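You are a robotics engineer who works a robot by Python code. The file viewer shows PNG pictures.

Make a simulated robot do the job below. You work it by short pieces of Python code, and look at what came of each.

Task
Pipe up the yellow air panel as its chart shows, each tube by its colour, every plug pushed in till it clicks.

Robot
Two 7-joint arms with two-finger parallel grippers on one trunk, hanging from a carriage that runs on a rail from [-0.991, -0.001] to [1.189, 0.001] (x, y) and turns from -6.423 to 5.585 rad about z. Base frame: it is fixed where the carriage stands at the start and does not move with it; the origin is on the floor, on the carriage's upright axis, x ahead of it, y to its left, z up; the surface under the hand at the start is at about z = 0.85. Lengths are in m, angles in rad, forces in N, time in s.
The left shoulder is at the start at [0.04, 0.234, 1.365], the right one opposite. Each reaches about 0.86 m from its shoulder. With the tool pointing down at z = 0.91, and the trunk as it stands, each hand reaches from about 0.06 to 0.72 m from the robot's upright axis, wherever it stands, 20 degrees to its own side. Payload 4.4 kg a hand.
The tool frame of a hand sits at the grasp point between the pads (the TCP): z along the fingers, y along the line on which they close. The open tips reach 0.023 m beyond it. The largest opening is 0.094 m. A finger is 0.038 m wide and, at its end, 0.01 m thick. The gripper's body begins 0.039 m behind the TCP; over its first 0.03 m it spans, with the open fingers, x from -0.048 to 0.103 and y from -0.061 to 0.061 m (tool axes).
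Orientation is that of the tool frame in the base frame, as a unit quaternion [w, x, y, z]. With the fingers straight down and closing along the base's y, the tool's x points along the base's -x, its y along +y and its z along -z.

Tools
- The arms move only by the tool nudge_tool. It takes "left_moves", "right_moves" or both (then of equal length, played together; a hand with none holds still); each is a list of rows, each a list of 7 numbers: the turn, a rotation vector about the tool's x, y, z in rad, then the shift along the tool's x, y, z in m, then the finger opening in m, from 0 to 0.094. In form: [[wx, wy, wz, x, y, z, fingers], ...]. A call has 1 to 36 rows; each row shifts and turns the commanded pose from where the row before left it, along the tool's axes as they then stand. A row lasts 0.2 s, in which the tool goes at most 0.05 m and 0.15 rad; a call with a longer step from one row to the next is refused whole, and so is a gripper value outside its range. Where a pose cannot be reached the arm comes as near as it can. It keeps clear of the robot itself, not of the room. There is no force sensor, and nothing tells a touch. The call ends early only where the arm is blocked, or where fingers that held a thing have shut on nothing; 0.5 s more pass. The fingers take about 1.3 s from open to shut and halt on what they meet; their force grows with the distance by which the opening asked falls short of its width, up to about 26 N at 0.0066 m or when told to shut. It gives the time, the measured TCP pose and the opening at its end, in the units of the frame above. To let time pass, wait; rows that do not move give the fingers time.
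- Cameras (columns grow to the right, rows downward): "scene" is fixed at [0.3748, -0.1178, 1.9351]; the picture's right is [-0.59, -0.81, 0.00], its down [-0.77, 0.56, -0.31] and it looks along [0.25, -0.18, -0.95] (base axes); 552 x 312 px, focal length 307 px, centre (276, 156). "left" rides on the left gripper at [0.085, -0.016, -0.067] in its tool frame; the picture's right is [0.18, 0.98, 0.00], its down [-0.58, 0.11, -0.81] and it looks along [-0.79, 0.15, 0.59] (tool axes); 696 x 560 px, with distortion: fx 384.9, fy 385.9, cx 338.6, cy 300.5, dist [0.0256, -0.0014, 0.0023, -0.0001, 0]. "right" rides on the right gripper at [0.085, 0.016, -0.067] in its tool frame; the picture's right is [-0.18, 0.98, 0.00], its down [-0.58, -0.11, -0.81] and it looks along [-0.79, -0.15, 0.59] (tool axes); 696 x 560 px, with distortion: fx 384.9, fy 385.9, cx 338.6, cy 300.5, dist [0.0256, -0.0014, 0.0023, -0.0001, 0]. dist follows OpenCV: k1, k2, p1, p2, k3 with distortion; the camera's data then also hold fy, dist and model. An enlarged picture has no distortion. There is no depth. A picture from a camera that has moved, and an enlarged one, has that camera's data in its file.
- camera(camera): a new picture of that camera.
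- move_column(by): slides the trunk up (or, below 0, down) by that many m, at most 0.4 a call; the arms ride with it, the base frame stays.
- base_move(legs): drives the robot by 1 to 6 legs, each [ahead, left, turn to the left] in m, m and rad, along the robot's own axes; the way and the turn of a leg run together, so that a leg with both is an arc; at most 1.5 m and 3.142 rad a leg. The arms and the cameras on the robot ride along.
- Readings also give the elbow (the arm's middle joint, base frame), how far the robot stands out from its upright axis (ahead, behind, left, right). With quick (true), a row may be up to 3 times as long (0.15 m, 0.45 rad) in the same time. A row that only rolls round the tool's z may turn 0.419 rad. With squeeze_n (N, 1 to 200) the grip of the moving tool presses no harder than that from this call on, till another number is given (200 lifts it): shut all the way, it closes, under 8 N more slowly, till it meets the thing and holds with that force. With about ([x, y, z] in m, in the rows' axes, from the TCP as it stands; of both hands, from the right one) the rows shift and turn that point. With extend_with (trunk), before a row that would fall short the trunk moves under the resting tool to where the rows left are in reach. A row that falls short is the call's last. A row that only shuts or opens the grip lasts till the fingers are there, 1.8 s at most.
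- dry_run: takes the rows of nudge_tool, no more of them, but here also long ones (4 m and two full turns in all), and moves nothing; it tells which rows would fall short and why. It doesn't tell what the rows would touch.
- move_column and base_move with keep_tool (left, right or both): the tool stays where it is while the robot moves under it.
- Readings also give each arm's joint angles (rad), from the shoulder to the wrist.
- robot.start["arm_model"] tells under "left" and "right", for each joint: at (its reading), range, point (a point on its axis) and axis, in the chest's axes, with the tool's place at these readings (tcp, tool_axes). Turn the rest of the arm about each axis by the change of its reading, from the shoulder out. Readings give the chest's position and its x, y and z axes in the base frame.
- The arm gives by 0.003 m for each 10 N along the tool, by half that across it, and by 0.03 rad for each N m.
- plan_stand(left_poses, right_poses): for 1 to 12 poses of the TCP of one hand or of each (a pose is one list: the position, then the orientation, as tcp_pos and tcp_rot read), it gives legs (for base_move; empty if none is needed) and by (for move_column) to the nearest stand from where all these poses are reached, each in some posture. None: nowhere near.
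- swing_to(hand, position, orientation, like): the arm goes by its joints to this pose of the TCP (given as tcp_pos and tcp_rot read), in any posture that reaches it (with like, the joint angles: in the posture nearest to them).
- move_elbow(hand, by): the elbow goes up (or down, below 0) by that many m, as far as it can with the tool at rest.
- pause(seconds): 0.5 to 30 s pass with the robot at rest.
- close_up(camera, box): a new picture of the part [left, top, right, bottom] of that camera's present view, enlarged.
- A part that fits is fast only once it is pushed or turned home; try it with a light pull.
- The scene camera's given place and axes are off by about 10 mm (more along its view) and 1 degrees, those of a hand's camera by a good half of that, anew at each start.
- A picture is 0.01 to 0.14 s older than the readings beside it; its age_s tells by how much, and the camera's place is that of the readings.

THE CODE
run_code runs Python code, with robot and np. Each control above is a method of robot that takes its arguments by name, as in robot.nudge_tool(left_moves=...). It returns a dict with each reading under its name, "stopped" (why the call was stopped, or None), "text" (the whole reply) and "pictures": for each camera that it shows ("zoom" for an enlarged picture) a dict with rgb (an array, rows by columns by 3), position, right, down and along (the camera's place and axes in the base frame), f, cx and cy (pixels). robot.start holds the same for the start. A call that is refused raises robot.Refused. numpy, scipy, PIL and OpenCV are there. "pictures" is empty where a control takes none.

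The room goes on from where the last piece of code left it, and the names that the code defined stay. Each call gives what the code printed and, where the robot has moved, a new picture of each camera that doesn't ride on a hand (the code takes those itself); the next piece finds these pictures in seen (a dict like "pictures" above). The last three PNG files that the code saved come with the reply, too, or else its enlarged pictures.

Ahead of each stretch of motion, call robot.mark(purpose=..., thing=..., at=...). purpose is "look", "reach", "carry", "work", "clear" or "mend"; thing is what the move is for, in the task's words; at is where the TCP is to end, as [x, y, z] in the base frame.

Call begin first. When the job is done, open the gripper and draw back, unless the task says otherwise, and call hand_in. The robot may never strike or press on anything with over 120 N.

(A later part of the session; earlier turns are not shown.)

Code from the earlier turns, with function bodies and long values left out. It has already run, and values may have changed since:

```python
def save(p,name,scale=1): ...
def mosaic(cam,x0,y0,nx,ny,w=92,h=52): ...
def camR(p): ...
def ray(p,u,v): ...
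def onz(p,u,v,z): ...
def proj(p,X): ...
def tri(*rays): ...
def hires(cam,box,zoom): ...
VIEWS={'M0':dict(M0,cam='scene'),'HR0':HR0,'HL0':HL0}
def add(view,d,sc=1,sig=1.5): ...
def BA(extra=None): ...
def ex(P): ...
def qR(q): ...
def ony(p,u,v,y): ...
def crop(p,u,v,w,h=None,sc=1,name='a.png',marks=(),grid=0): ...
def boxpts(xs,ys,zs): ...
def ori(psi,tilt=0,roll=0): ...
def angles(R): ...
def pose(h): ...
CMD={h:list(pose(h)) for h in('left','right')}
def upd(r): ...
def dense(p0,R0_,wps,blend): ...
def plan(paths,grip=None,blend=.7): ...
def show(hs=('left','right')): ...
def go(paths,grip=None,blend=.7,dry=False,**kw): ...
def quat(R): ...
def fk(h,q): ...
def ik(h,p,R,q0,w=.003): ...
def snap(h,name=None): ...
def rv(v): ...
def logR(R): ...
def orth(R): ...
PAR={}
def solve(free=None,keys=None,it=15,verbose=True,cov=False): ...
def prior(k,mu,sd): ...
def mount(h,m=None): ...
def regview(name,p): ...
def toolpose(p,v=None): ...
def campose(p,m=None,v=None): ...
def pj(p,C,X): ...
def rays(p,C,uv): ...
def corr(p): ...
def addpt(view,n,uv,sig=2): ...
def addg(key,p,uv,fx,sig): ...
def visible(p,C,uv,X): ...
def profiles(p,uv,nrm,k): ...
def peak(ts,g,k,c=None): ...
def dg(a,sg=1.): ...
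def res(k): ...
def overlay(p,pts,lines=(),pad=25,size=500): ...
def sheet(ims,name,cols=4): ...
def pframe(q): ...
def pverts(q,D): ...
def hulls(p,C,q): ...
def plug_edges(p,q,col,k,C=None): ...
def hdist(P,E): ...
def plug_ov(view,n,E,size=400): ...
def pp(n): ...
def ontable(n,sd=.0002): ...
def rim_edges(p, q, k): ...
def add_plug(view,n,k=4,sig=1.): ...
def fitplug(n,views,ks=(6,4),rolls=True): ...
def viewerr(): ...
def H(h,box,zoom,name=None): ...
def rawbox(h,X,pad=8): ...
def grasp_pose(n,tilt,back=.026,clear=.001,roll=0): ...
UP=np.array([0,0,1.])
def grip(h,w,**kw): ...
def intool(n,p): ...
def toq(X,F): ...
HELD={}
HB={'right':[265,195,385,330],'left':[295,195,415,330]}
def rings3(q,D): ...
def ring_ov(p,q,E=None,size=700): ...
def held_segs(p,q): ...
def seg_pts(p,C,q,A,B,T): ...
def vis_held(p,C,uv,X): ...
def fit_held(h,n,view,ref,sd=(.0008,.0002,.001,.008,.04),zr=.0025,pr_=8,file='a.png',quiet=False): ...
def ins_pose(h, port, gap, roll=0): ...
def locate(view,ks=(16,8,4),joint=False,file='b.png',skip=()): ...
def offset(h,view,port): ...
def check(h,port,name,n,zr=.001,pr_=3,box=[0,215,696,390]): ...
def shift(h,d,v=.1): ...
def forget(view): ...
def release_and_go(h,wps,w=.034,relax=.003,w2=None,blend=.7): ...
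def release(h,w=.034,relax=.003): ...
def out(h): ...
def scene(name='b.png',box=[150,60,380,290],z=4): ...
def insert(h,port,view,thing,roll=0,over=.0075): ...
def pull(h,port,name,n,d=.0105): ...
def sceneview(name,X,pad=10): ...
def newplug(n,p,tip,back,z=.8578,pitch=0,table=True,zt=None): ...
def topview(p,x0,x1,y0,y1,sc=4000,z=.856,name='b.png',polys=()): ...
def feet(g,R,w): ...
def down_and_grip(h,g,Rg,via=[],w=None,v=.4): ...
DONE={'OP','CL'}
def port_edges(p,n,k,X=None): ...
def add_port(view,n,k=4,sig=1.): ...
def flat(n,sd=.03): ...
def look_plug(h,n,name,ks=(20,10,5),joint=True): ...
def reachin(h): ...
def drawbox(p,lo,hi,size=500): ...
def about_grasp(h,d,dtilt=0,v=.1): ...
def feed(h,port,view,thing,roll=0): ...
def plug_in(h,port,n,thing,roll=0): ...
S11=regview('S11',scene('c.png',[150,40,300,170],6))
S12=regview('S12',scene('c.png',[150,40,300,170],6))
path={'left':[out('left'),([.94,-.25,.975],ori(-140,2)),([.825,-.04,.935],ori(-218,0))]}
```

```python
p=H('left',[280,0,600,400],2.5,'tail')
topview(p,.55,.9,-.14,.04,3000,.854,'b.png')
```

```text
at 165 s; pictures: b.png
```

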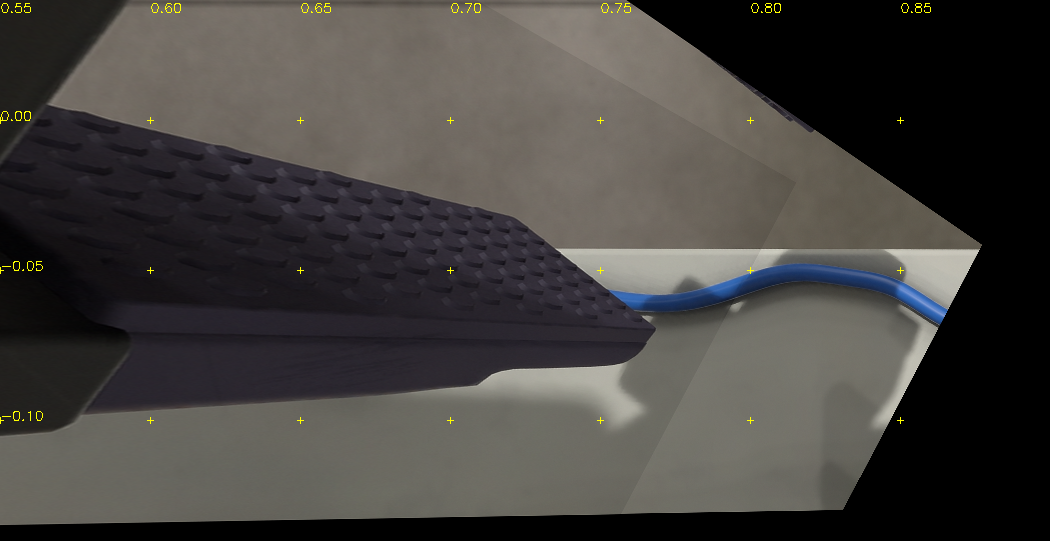

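```python
path={'left':[([.705,-.056,.912],ori(176,4),.8)]}
txt=robot.dry_run(**plan({'left':path['left']+[([.69,-.053,.875],ori(176,4))]})[0])['text'];print(txt);assert 'every row' in txt
robot.mark(purpose='reach',thing='blue tube plug',at=[.695,-.055,.876])
go(path,{'left':.04})
snap('left');
```

```text
every row is in reach
t 167.0 8 rows; stopped: None
left p [ 0.7034 -0.0545  0.9093] ang [175.75   3.68  -0.21] err mm [-1.6  1.5 -2.7] deg [ 0.18 -0.34 -0.25] grip 0.0396 q [-0.312, 0.414, -1.182, 2.122, -0.113, -1.567, -0.396] elbow [1.027, 0.0401, 1.0828]
left cam in tool [ 0.0847 -0.014  -0.0689] [-0.7795 -0.6456  1.2762]
at 167 s; pictures: scene, left.png
```

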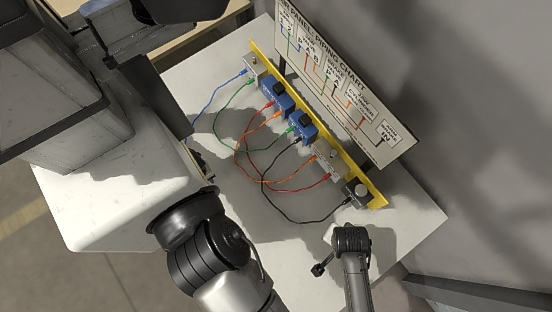

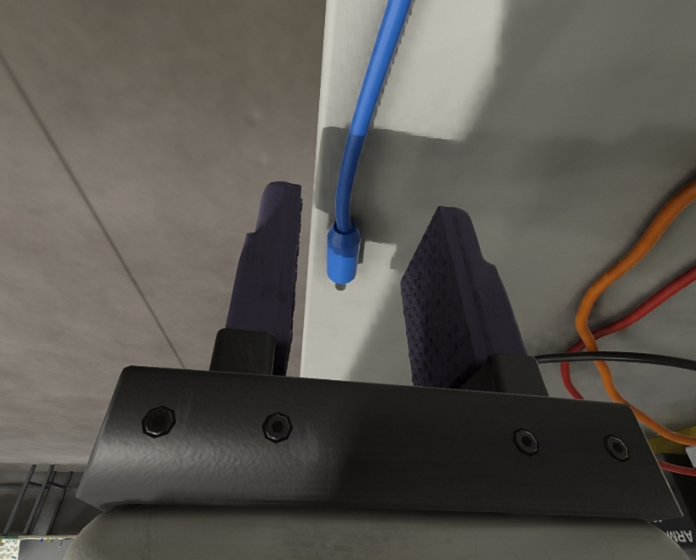

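```python
p=H('left',[285,205,400,305],5,'bl2_h')
raw=dict(robot.camera(camera='left')['pictures']['left'])
def rawto(p,uv):
    o,d=ray(raw,*uv);return proj(p,o+d*.2)
newplug('bl2c',p,rawto(p,(340,289)),rawto(p,(344,229)));flat('bl2c');pp('bl2c')
Es,sd=fitplug('bl2c',['bl2_h'],(16,8,4));solve(['bl2c',p['vk']]);E=add_plug('bl2_h','bl2c',4);pp('bl2c')
sheet([plug_ov('bl2_h','bl2c',E,500)],'a.png')
t,R=toolpose(p);print(t,*[f"{k} {((t-p[k][0])*1e3).round(1)} {(logR(R@p[k][1].T)*1e3).round(0)}" for k in('tcp','viacam','cmd')])
print(grasp_pose('bl2c',4,.026)[0])
```

```text
bl2c [ 0.6436 -0.057   0.8578] [-175.7    0.     0. ]
cost 12.3 n 12
bl2c [ 0.645  -0.057   0.8578] [-175.6   -0.    -9.9]
[ 0.7031 -0.0563  0.9092] tcp [-0.3 -1.8 -0.1] [-0. -0. -1.] viacam [ 0.3  1.8 -0.2] [0. 0. 1.] cmd [-1.9 -0.3 -2.8] [ 3. -6. -5.]
[ 0.6722 -0.0549  0.8758]
at 167 s; pictures: a.png
```

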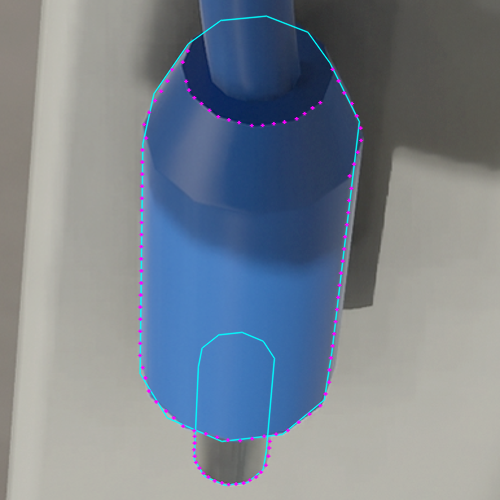

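```python
CMD['left']=[t+[.0005,0,.0007],R]
g,Rg=grasp_pose('bl2c',4,.026)
robot.mark(purpose='reach',thing='blue tube plug',at=g.tolist())
down_and_grip('left',g,Rg,via=[(g+.02*UP,Rg,.45)],w=.034,v=.3)
p=H('left',HB['left'],4,'bl2_g');ref=intool('bl2c',p)
fit_held('left','bl2g','bl2_g',ref);print(reachin('left'))
```

```text
t 169.2 stopped None
left p [ 0.6718 -0.0526  0.8761] ang [-175.17    4.6     0.27] err mm [-0.45  2.31  0.3 ] deg [-0.31  0.58  0.46] grip 0.0136 q [-0.339, 0.316, -1.154, 1.967, -0.168, -1.468, -0.276] elbow [0.9897, 0.0541, 1.0769]
ref [-24.38   0.87  19.93] [-0.35  4.65] tip [-38.33   0.78  21.07]
now [-24.52  -0.11  20.53] [0.1  4.86] tip [-38.47  -0.08  21.72] sd [0.56 0.19 0.37] [0.3  0.57 2.57] res px 0.67 61 score 0.61
[18.3, 17.8]
at 169 s; pictures: scene, a.png
```

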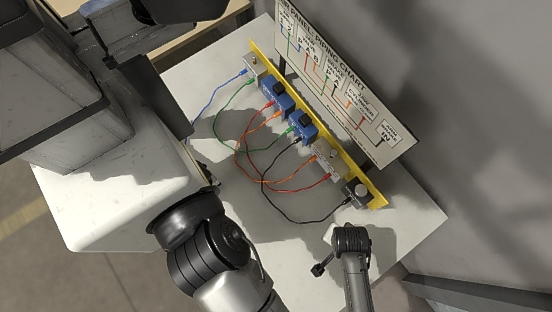

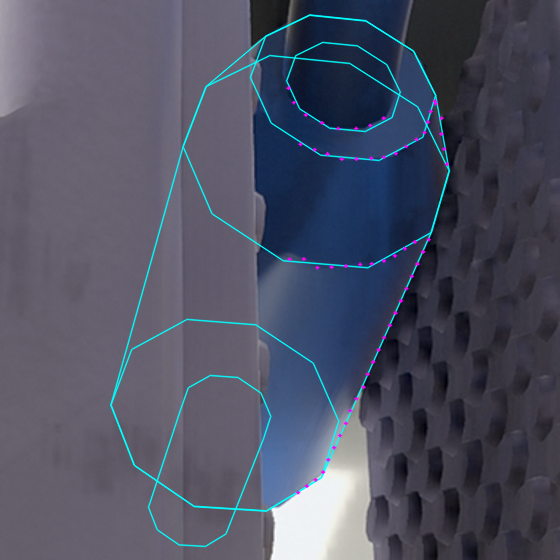

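```python
CMD['left'][0]=CMD['left'][0]+[0,.001,0]
pi_,Ri=ins_pose('left','jP',.023)
path={'left':[(g+[.005,-.015,.055],ori(-170,4),.55),([.77,-.21,.97],ori(-125,4),.8),(pi_+[0,.05,.02],Ri,.7),(pi_+[0,.02,0],Ri,.5),(pi_,Ri,.35)]}
txt=robot.dry_run(**plan(path)[0])['text'];print(txt);assert 'every row' in txt
robot.mark(purpose='carry',thing='blue tube plug to JAW VALVE P',at=pi_.tolist())
go(path)
check('left','jP','jP_a','bl2g',zr=.003,pr_=8);snap('left');
```

```text
every row is in reach
t 173.6 20 rows; stopped: None
left p [ 0.8559 -0.3743  0.9293] ang [-89.85   5.11  -0.25] err mm [1.33 1.51 0.61] deg [-0.25  0.25  0.15] grip 0.0136 q [-0.087, 0.159, -0.218, 1.906, 0.117, -1.698, 0.305] elbow [0.9533, -0.0509, 1.0522]
[('s1', 66, 0.05), ('s2', 25, 0.22), ('jA', 64, 0.26), ('jB', 60, 0.26)]
tcp [ 0.4 -0.7  0.6] [ 0.  3. -1.] viacam [-2.   1.9  0. ] [-1.  0. -0.] cmd [1.8 0.8 1.2] [-4.  7.  1.]
ref [-24.52  -0.11  20.53] [0.1  4.86] tip [-38.47  -0.08  21.72]
now [-24.61  -0.11  21.09] [0.01 5.52] tip [-38.54  -0.1   22.44] sd [0.15 0.51 0.38] [0.28 0.63 2.26] res px 0.59 74 score 0.7
shoulder-port mm [ 1.68 23.58  0.72] tip-port [1.7  9.58 0.61] axis deg [ 0.09 -0.43]
left cam in tool [ 0.0823 -0.015  -0.0692] [-0.7769 -0.6465  1.275 ]
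at 174 s; pictures: scene, b.png, a.png, left.png
```

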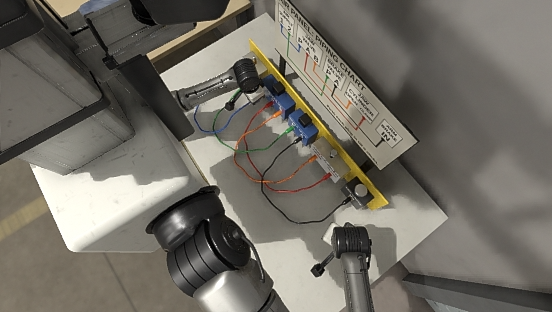

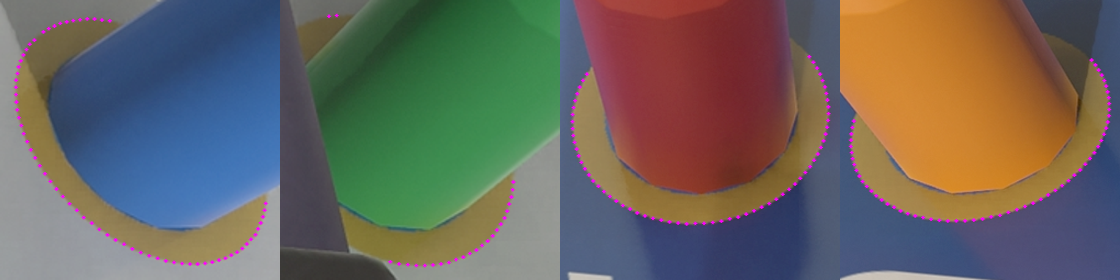

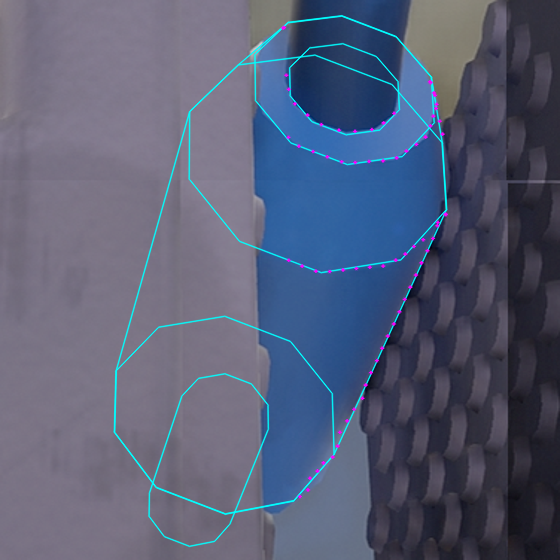

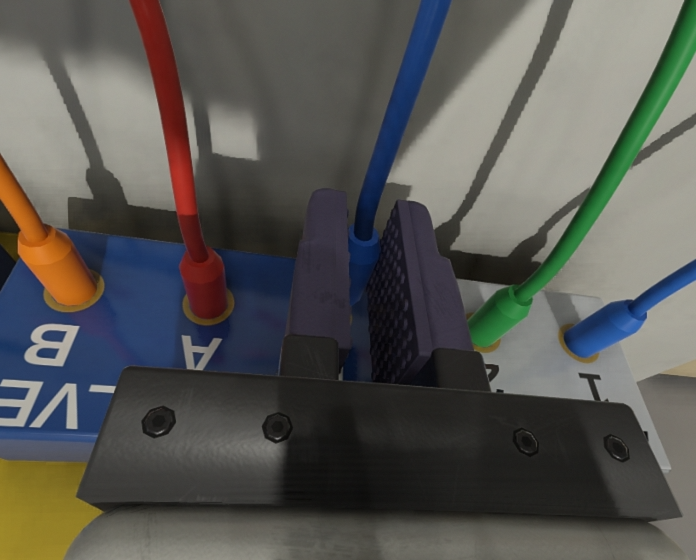

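```python
p=VIEWS['jP_a'];now=HELD['left'];t,R=toolpose(p)
fit_held('left','bl2g','bl2_g',ref,file=None);first=HELD['left']
ims=[ring_ov(p,toq(t+R@x[0],R@x[1]),None,600) for x in(first,now)]
sheet(ims,'a.png');offset('left','jP_a','jP');
```

```text
ref [-24.38   0.87  19.93] [-0.35  4.65] tip [-38.33   0.78  21.07]
now [-24.52  -0.11  20.53] [0.1  4.86] tip [-38.47  -0.08  21.72] sd [0.56 0.19 0.37] [0.3  0.57 2.57] res px 0.67 61 score 0.61
shoulder-port mm [ 1.69 23.72  1.26] tip-port [1.73 9.72 1.32] axis deg [0.18 0.23]
at 174 s; pictures: a.png
```

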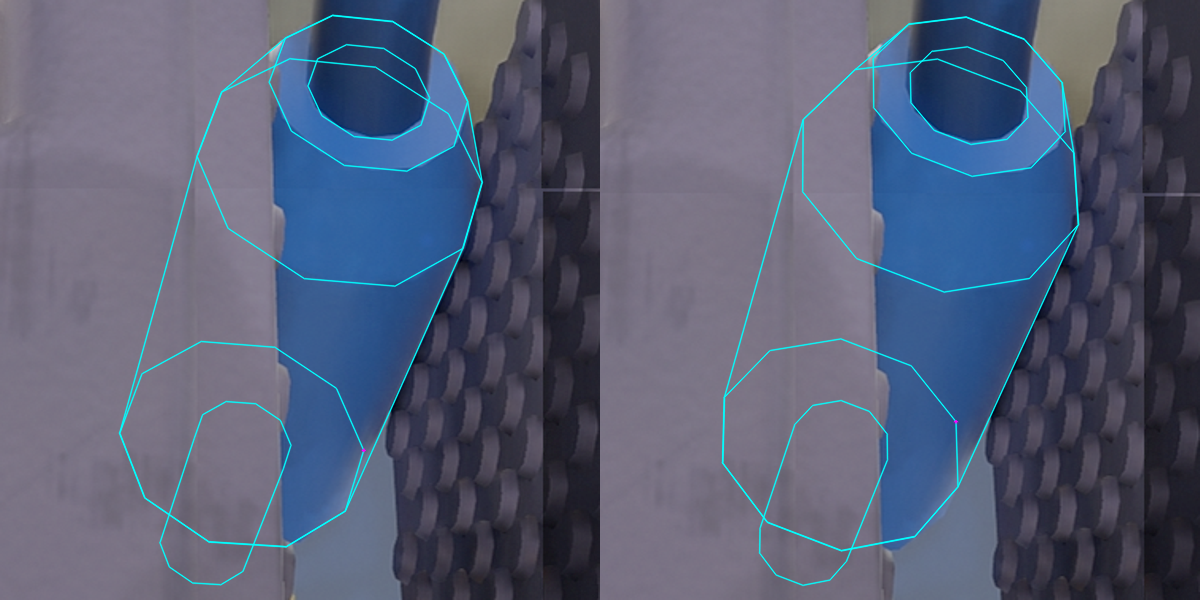

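```python
HELD['left']=(first[0]+[0,0,.0003],first[1])
plug_in('left','jP','bl2g','blue tube plug into JAW VALVE P');
```

```text
t 175.1 6 rows; stopped: None
left p [ 0.8537 -0.3919  0.9293] ang [-89.76   4.7   -0.01] err mm [-0.87  3.88  0.31] deg [0.16 0.01 0.24] grip 0.0136 q [-0.037, 0.152, -0.222, 1.852, 0.117, -1.703, 0.3] elbow [0.9487, -0.0662, 1.0543]
[('s1', 60, 0.23), ('s2', 63, 0.28), ('jP', 29, 0.17), ('jA', 65, 0.26), ('jB', 60, 0.21)]
tcp [ 0.9 -0.3 -0.3] [ 1.  0. -2.] viacam [-1.9  3.2  1.5] [-1.  0.  0.] cmd [0.1 3.6 0. ] [4. 0. 2.]
ref [-24.52  -0.11  20.83] [0.1  4.86] tip [-38.47  -0.08  22.02]
now [-24.86  -0.09  20.79] [-0.01  4.6 ] tip [-38.81  -0.1   21.92] sd [0.16 0.54 0.37] [0.29 0.58 2.43] res px 0.6 67 score 0.76
shoulder-port mm [ 0.12  6.36 -0.02] tip-port [ 0.14 -7.64 -0.01] axis deg [0.09 0.03]
t 176.2 4 rows; stopped: None
left p [ 0.8556 -0.3979  0.9288] ang [-89.92   3.97   0.08] err mm [ 1.15  9.38 -0.71] deg [ 0.89 -0.08  0.08] grip 0.0136 q [-0.01, 0.148, -0.22, 1.827, 0.122, -1.712, 0.295] elbow [0.9458, -0.0795, 1.054]
[('s1', 57, 0.23), ('s2', 59, 0.48), ('jP', 16, 0.52), ('jA', 65, 0.28), ('jB', 61, 0.28)]
tcp [-1.  -0.6  0.4] [-1.  1. -1.] viacam [-0.9  0.8  1.5] [0. 1. 1.] cmd [ 0.1  8.7 -0.3] [15. -0.  1.]
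ref [-24.86  -0.09  20.79] [-0.01  4.6 ] tip [-38.81  -0.1   21.92]
now [-25.02  -0.06  20.66] [0.02 3.92] tip [-38.99  -0.06  21.62] sd [0.16 0.54 0.36] [0.29 0.56 2.37] res px 0.4 68 score 0.79
shoulder-port mm [0.07 0.03 0.05] tip-port [  0.09 -13.97   0.08] axis deg [0.07 0.09]
t 177.1 3 rows; stopped: None
left p [ 0.8556 -0.3974  0.9283] ang [-89.75   4.94   0.07] err mm [ 1.15 -2.12 -1.21] deg [-0.08 -0.07  0.25] grip 0.0136 q [-0.031, 0.15, -0.222, 1.843, 0.115, -1.695, 0.3] elbow [0.9474, -0.071, 1.0509]
[('s1', 61, 0.24), ('s2', 61, 0.27), ('jP', 17, 0.54), ('jA', 65, 0.28), ('jB', 60, 0.27)]
tcp [-1.1 -0.7  0.4] [-1.  1. -2.] viacam [-0.9  1.1  0.8] [0. 1. 1.] cmd [ 0.  -2.8 -0.8] [-2. -0.  3.]
ref [-25.02  -0.06  20.66] [0.02 3.92] tip [-38.99  -0.06  21.62]
now [-25.11  -0.05  20.64] [0.   3.77] tip [-39.08  -0.05  21.56] sd [0.16 0.54 0.35] [0.29 0.55 2.41] res px 0.42 67 score 0.8
shoulder-port mm [0.06 0.09 0.02] tip-port [  0.1  -13.91   0.32] axis deg [0.15 1.21]
at 177 s; pictures: scene, b.png, a.png
```

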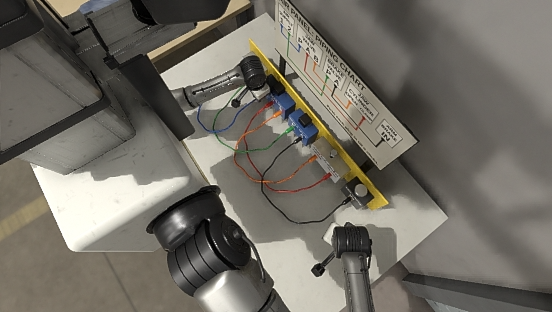

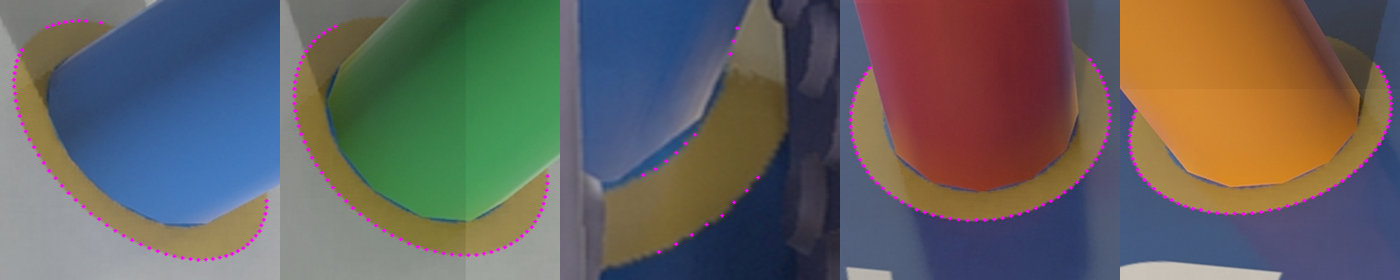

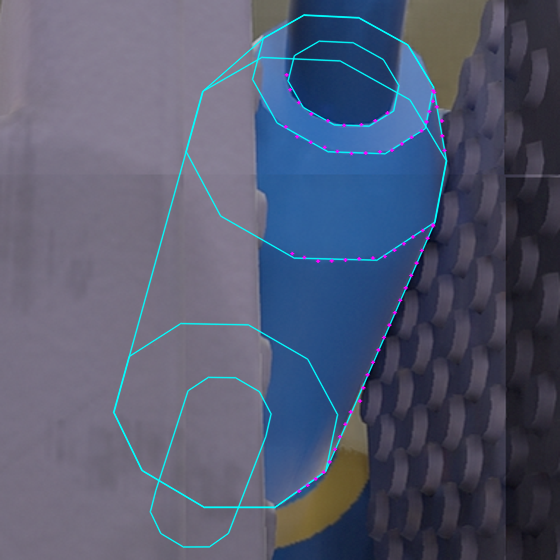

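```python
DONE.add('jP')
robot.mark(purpose='clear',thing='blue tube plug',at=[1.10,-.27,1.05])
release('left',relax=.003)
path={'left':[out('left'),([.90,-.34,1.0],ori(-93,5)),([1.10,-.27,1.05],ori(-112,5))]}
txt=robot.dry_run(**plan(path)[0])['text'];print(txt);assert 'every row' in txt
go(path,{'left':lambda s_:.034 if s_<.5 else .07})
SF=regview('SF',scene('c.png',[180,10,420,235],6))
COL=dict(s1='bl',s2='gr',jP='bl',jA='re',jB='or',bP='gr',bA='bk',OP='or',CL='re',IN='bk');ims=[]
for port,c in COL.items():
    n=c+'_f'+port;PAR.pop(n,None);prior(n,np.r_[PAR[port],-np.pi/2,0,0],[.001,.005,.0002,.03,.02,1.])
    Es,sd=fitplug(n,['SF'],(4,3),rolls=False);print(port,c,((PAR[n][:3]-PAR[port])*1e3).round(1));ims.append(plug_ov('SF',n,Es[0],300))
sheet(ims,'a.png',5)
```

```text
released None 0.0338
every row is in reach
t 181.1 12 rows; stopped: None
left p [ 1.1003 -0.2683  1.0506] ang [-111.63    4.93    0.12] err mm [0.3 1.7 0.6] deg [ 0.02 -0.13  0.37] grip 0.07 q [-0.543, 0.644, 0.419, 2.25, 0.789, -1.712, -0.208] elbow [1.14, 0.0655, 1.1561]
s1 bl [-0.3  0.1 -0. ]
s2 gr [-0.2  0.  -0. ]
jP bl [-0.5  0.4 -0. ]
jA re [-0.5  0.2 -0. ]
jB or [ 0.  -0.7  0. ]
bP gr [-0.7  0.4 -0. ]
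bA bk [-0.3  0.2 -0. ]
OP or [-0.3  0.5 -0. ]
CL re [0.4 0.  0. ]
IN bk [ 0.1  0.  -0. ]
at 181 s; pictures: scene, c.png, a.png
```

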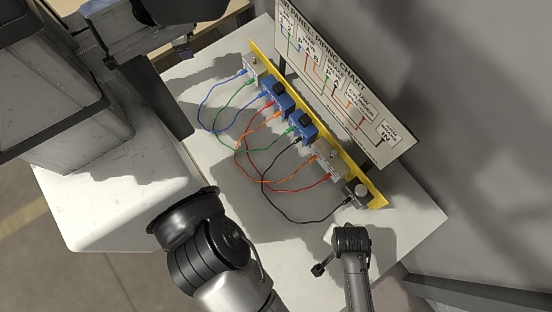

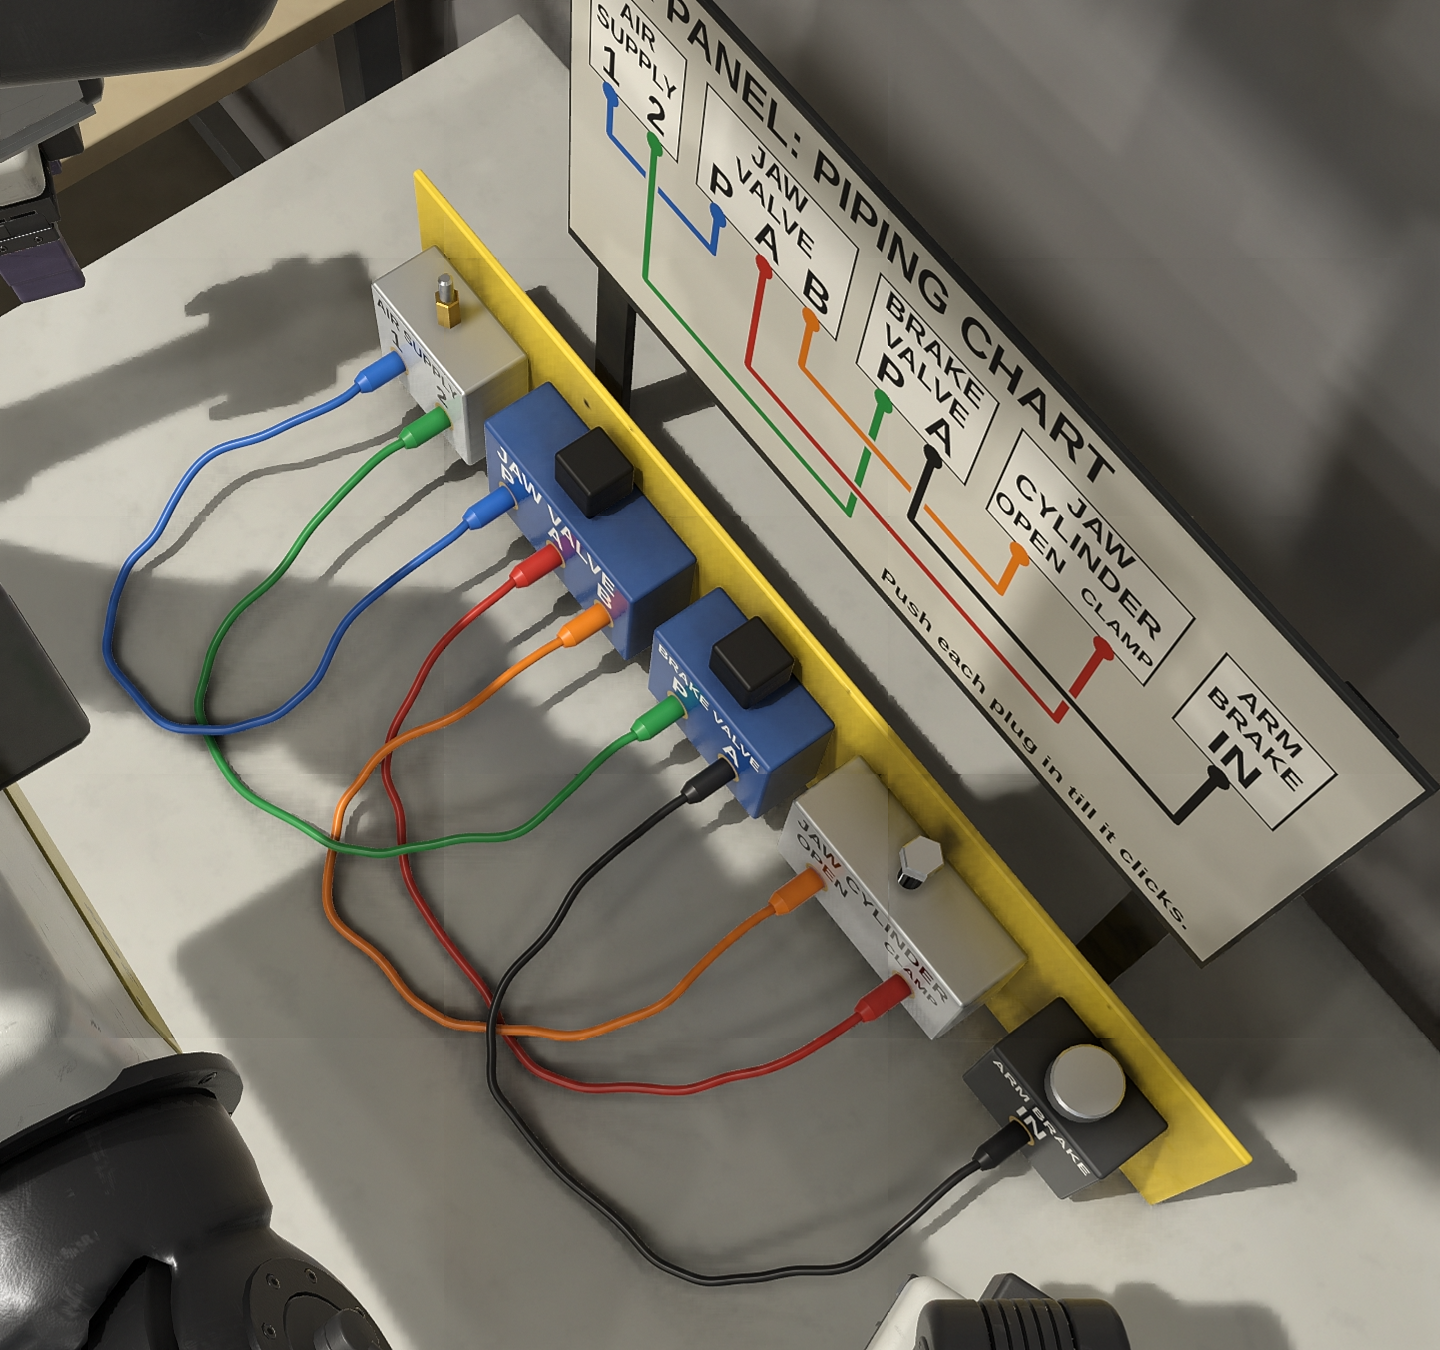

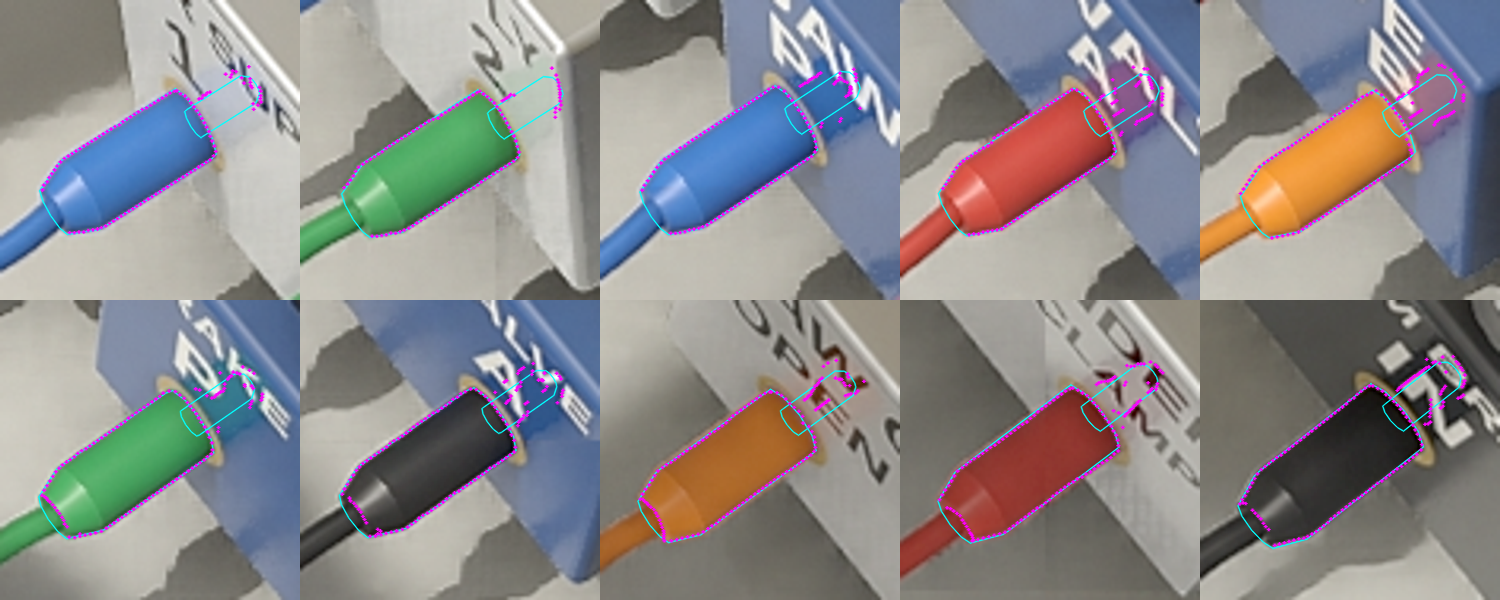

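Request:
hand_in()

```text
Handed in.
```

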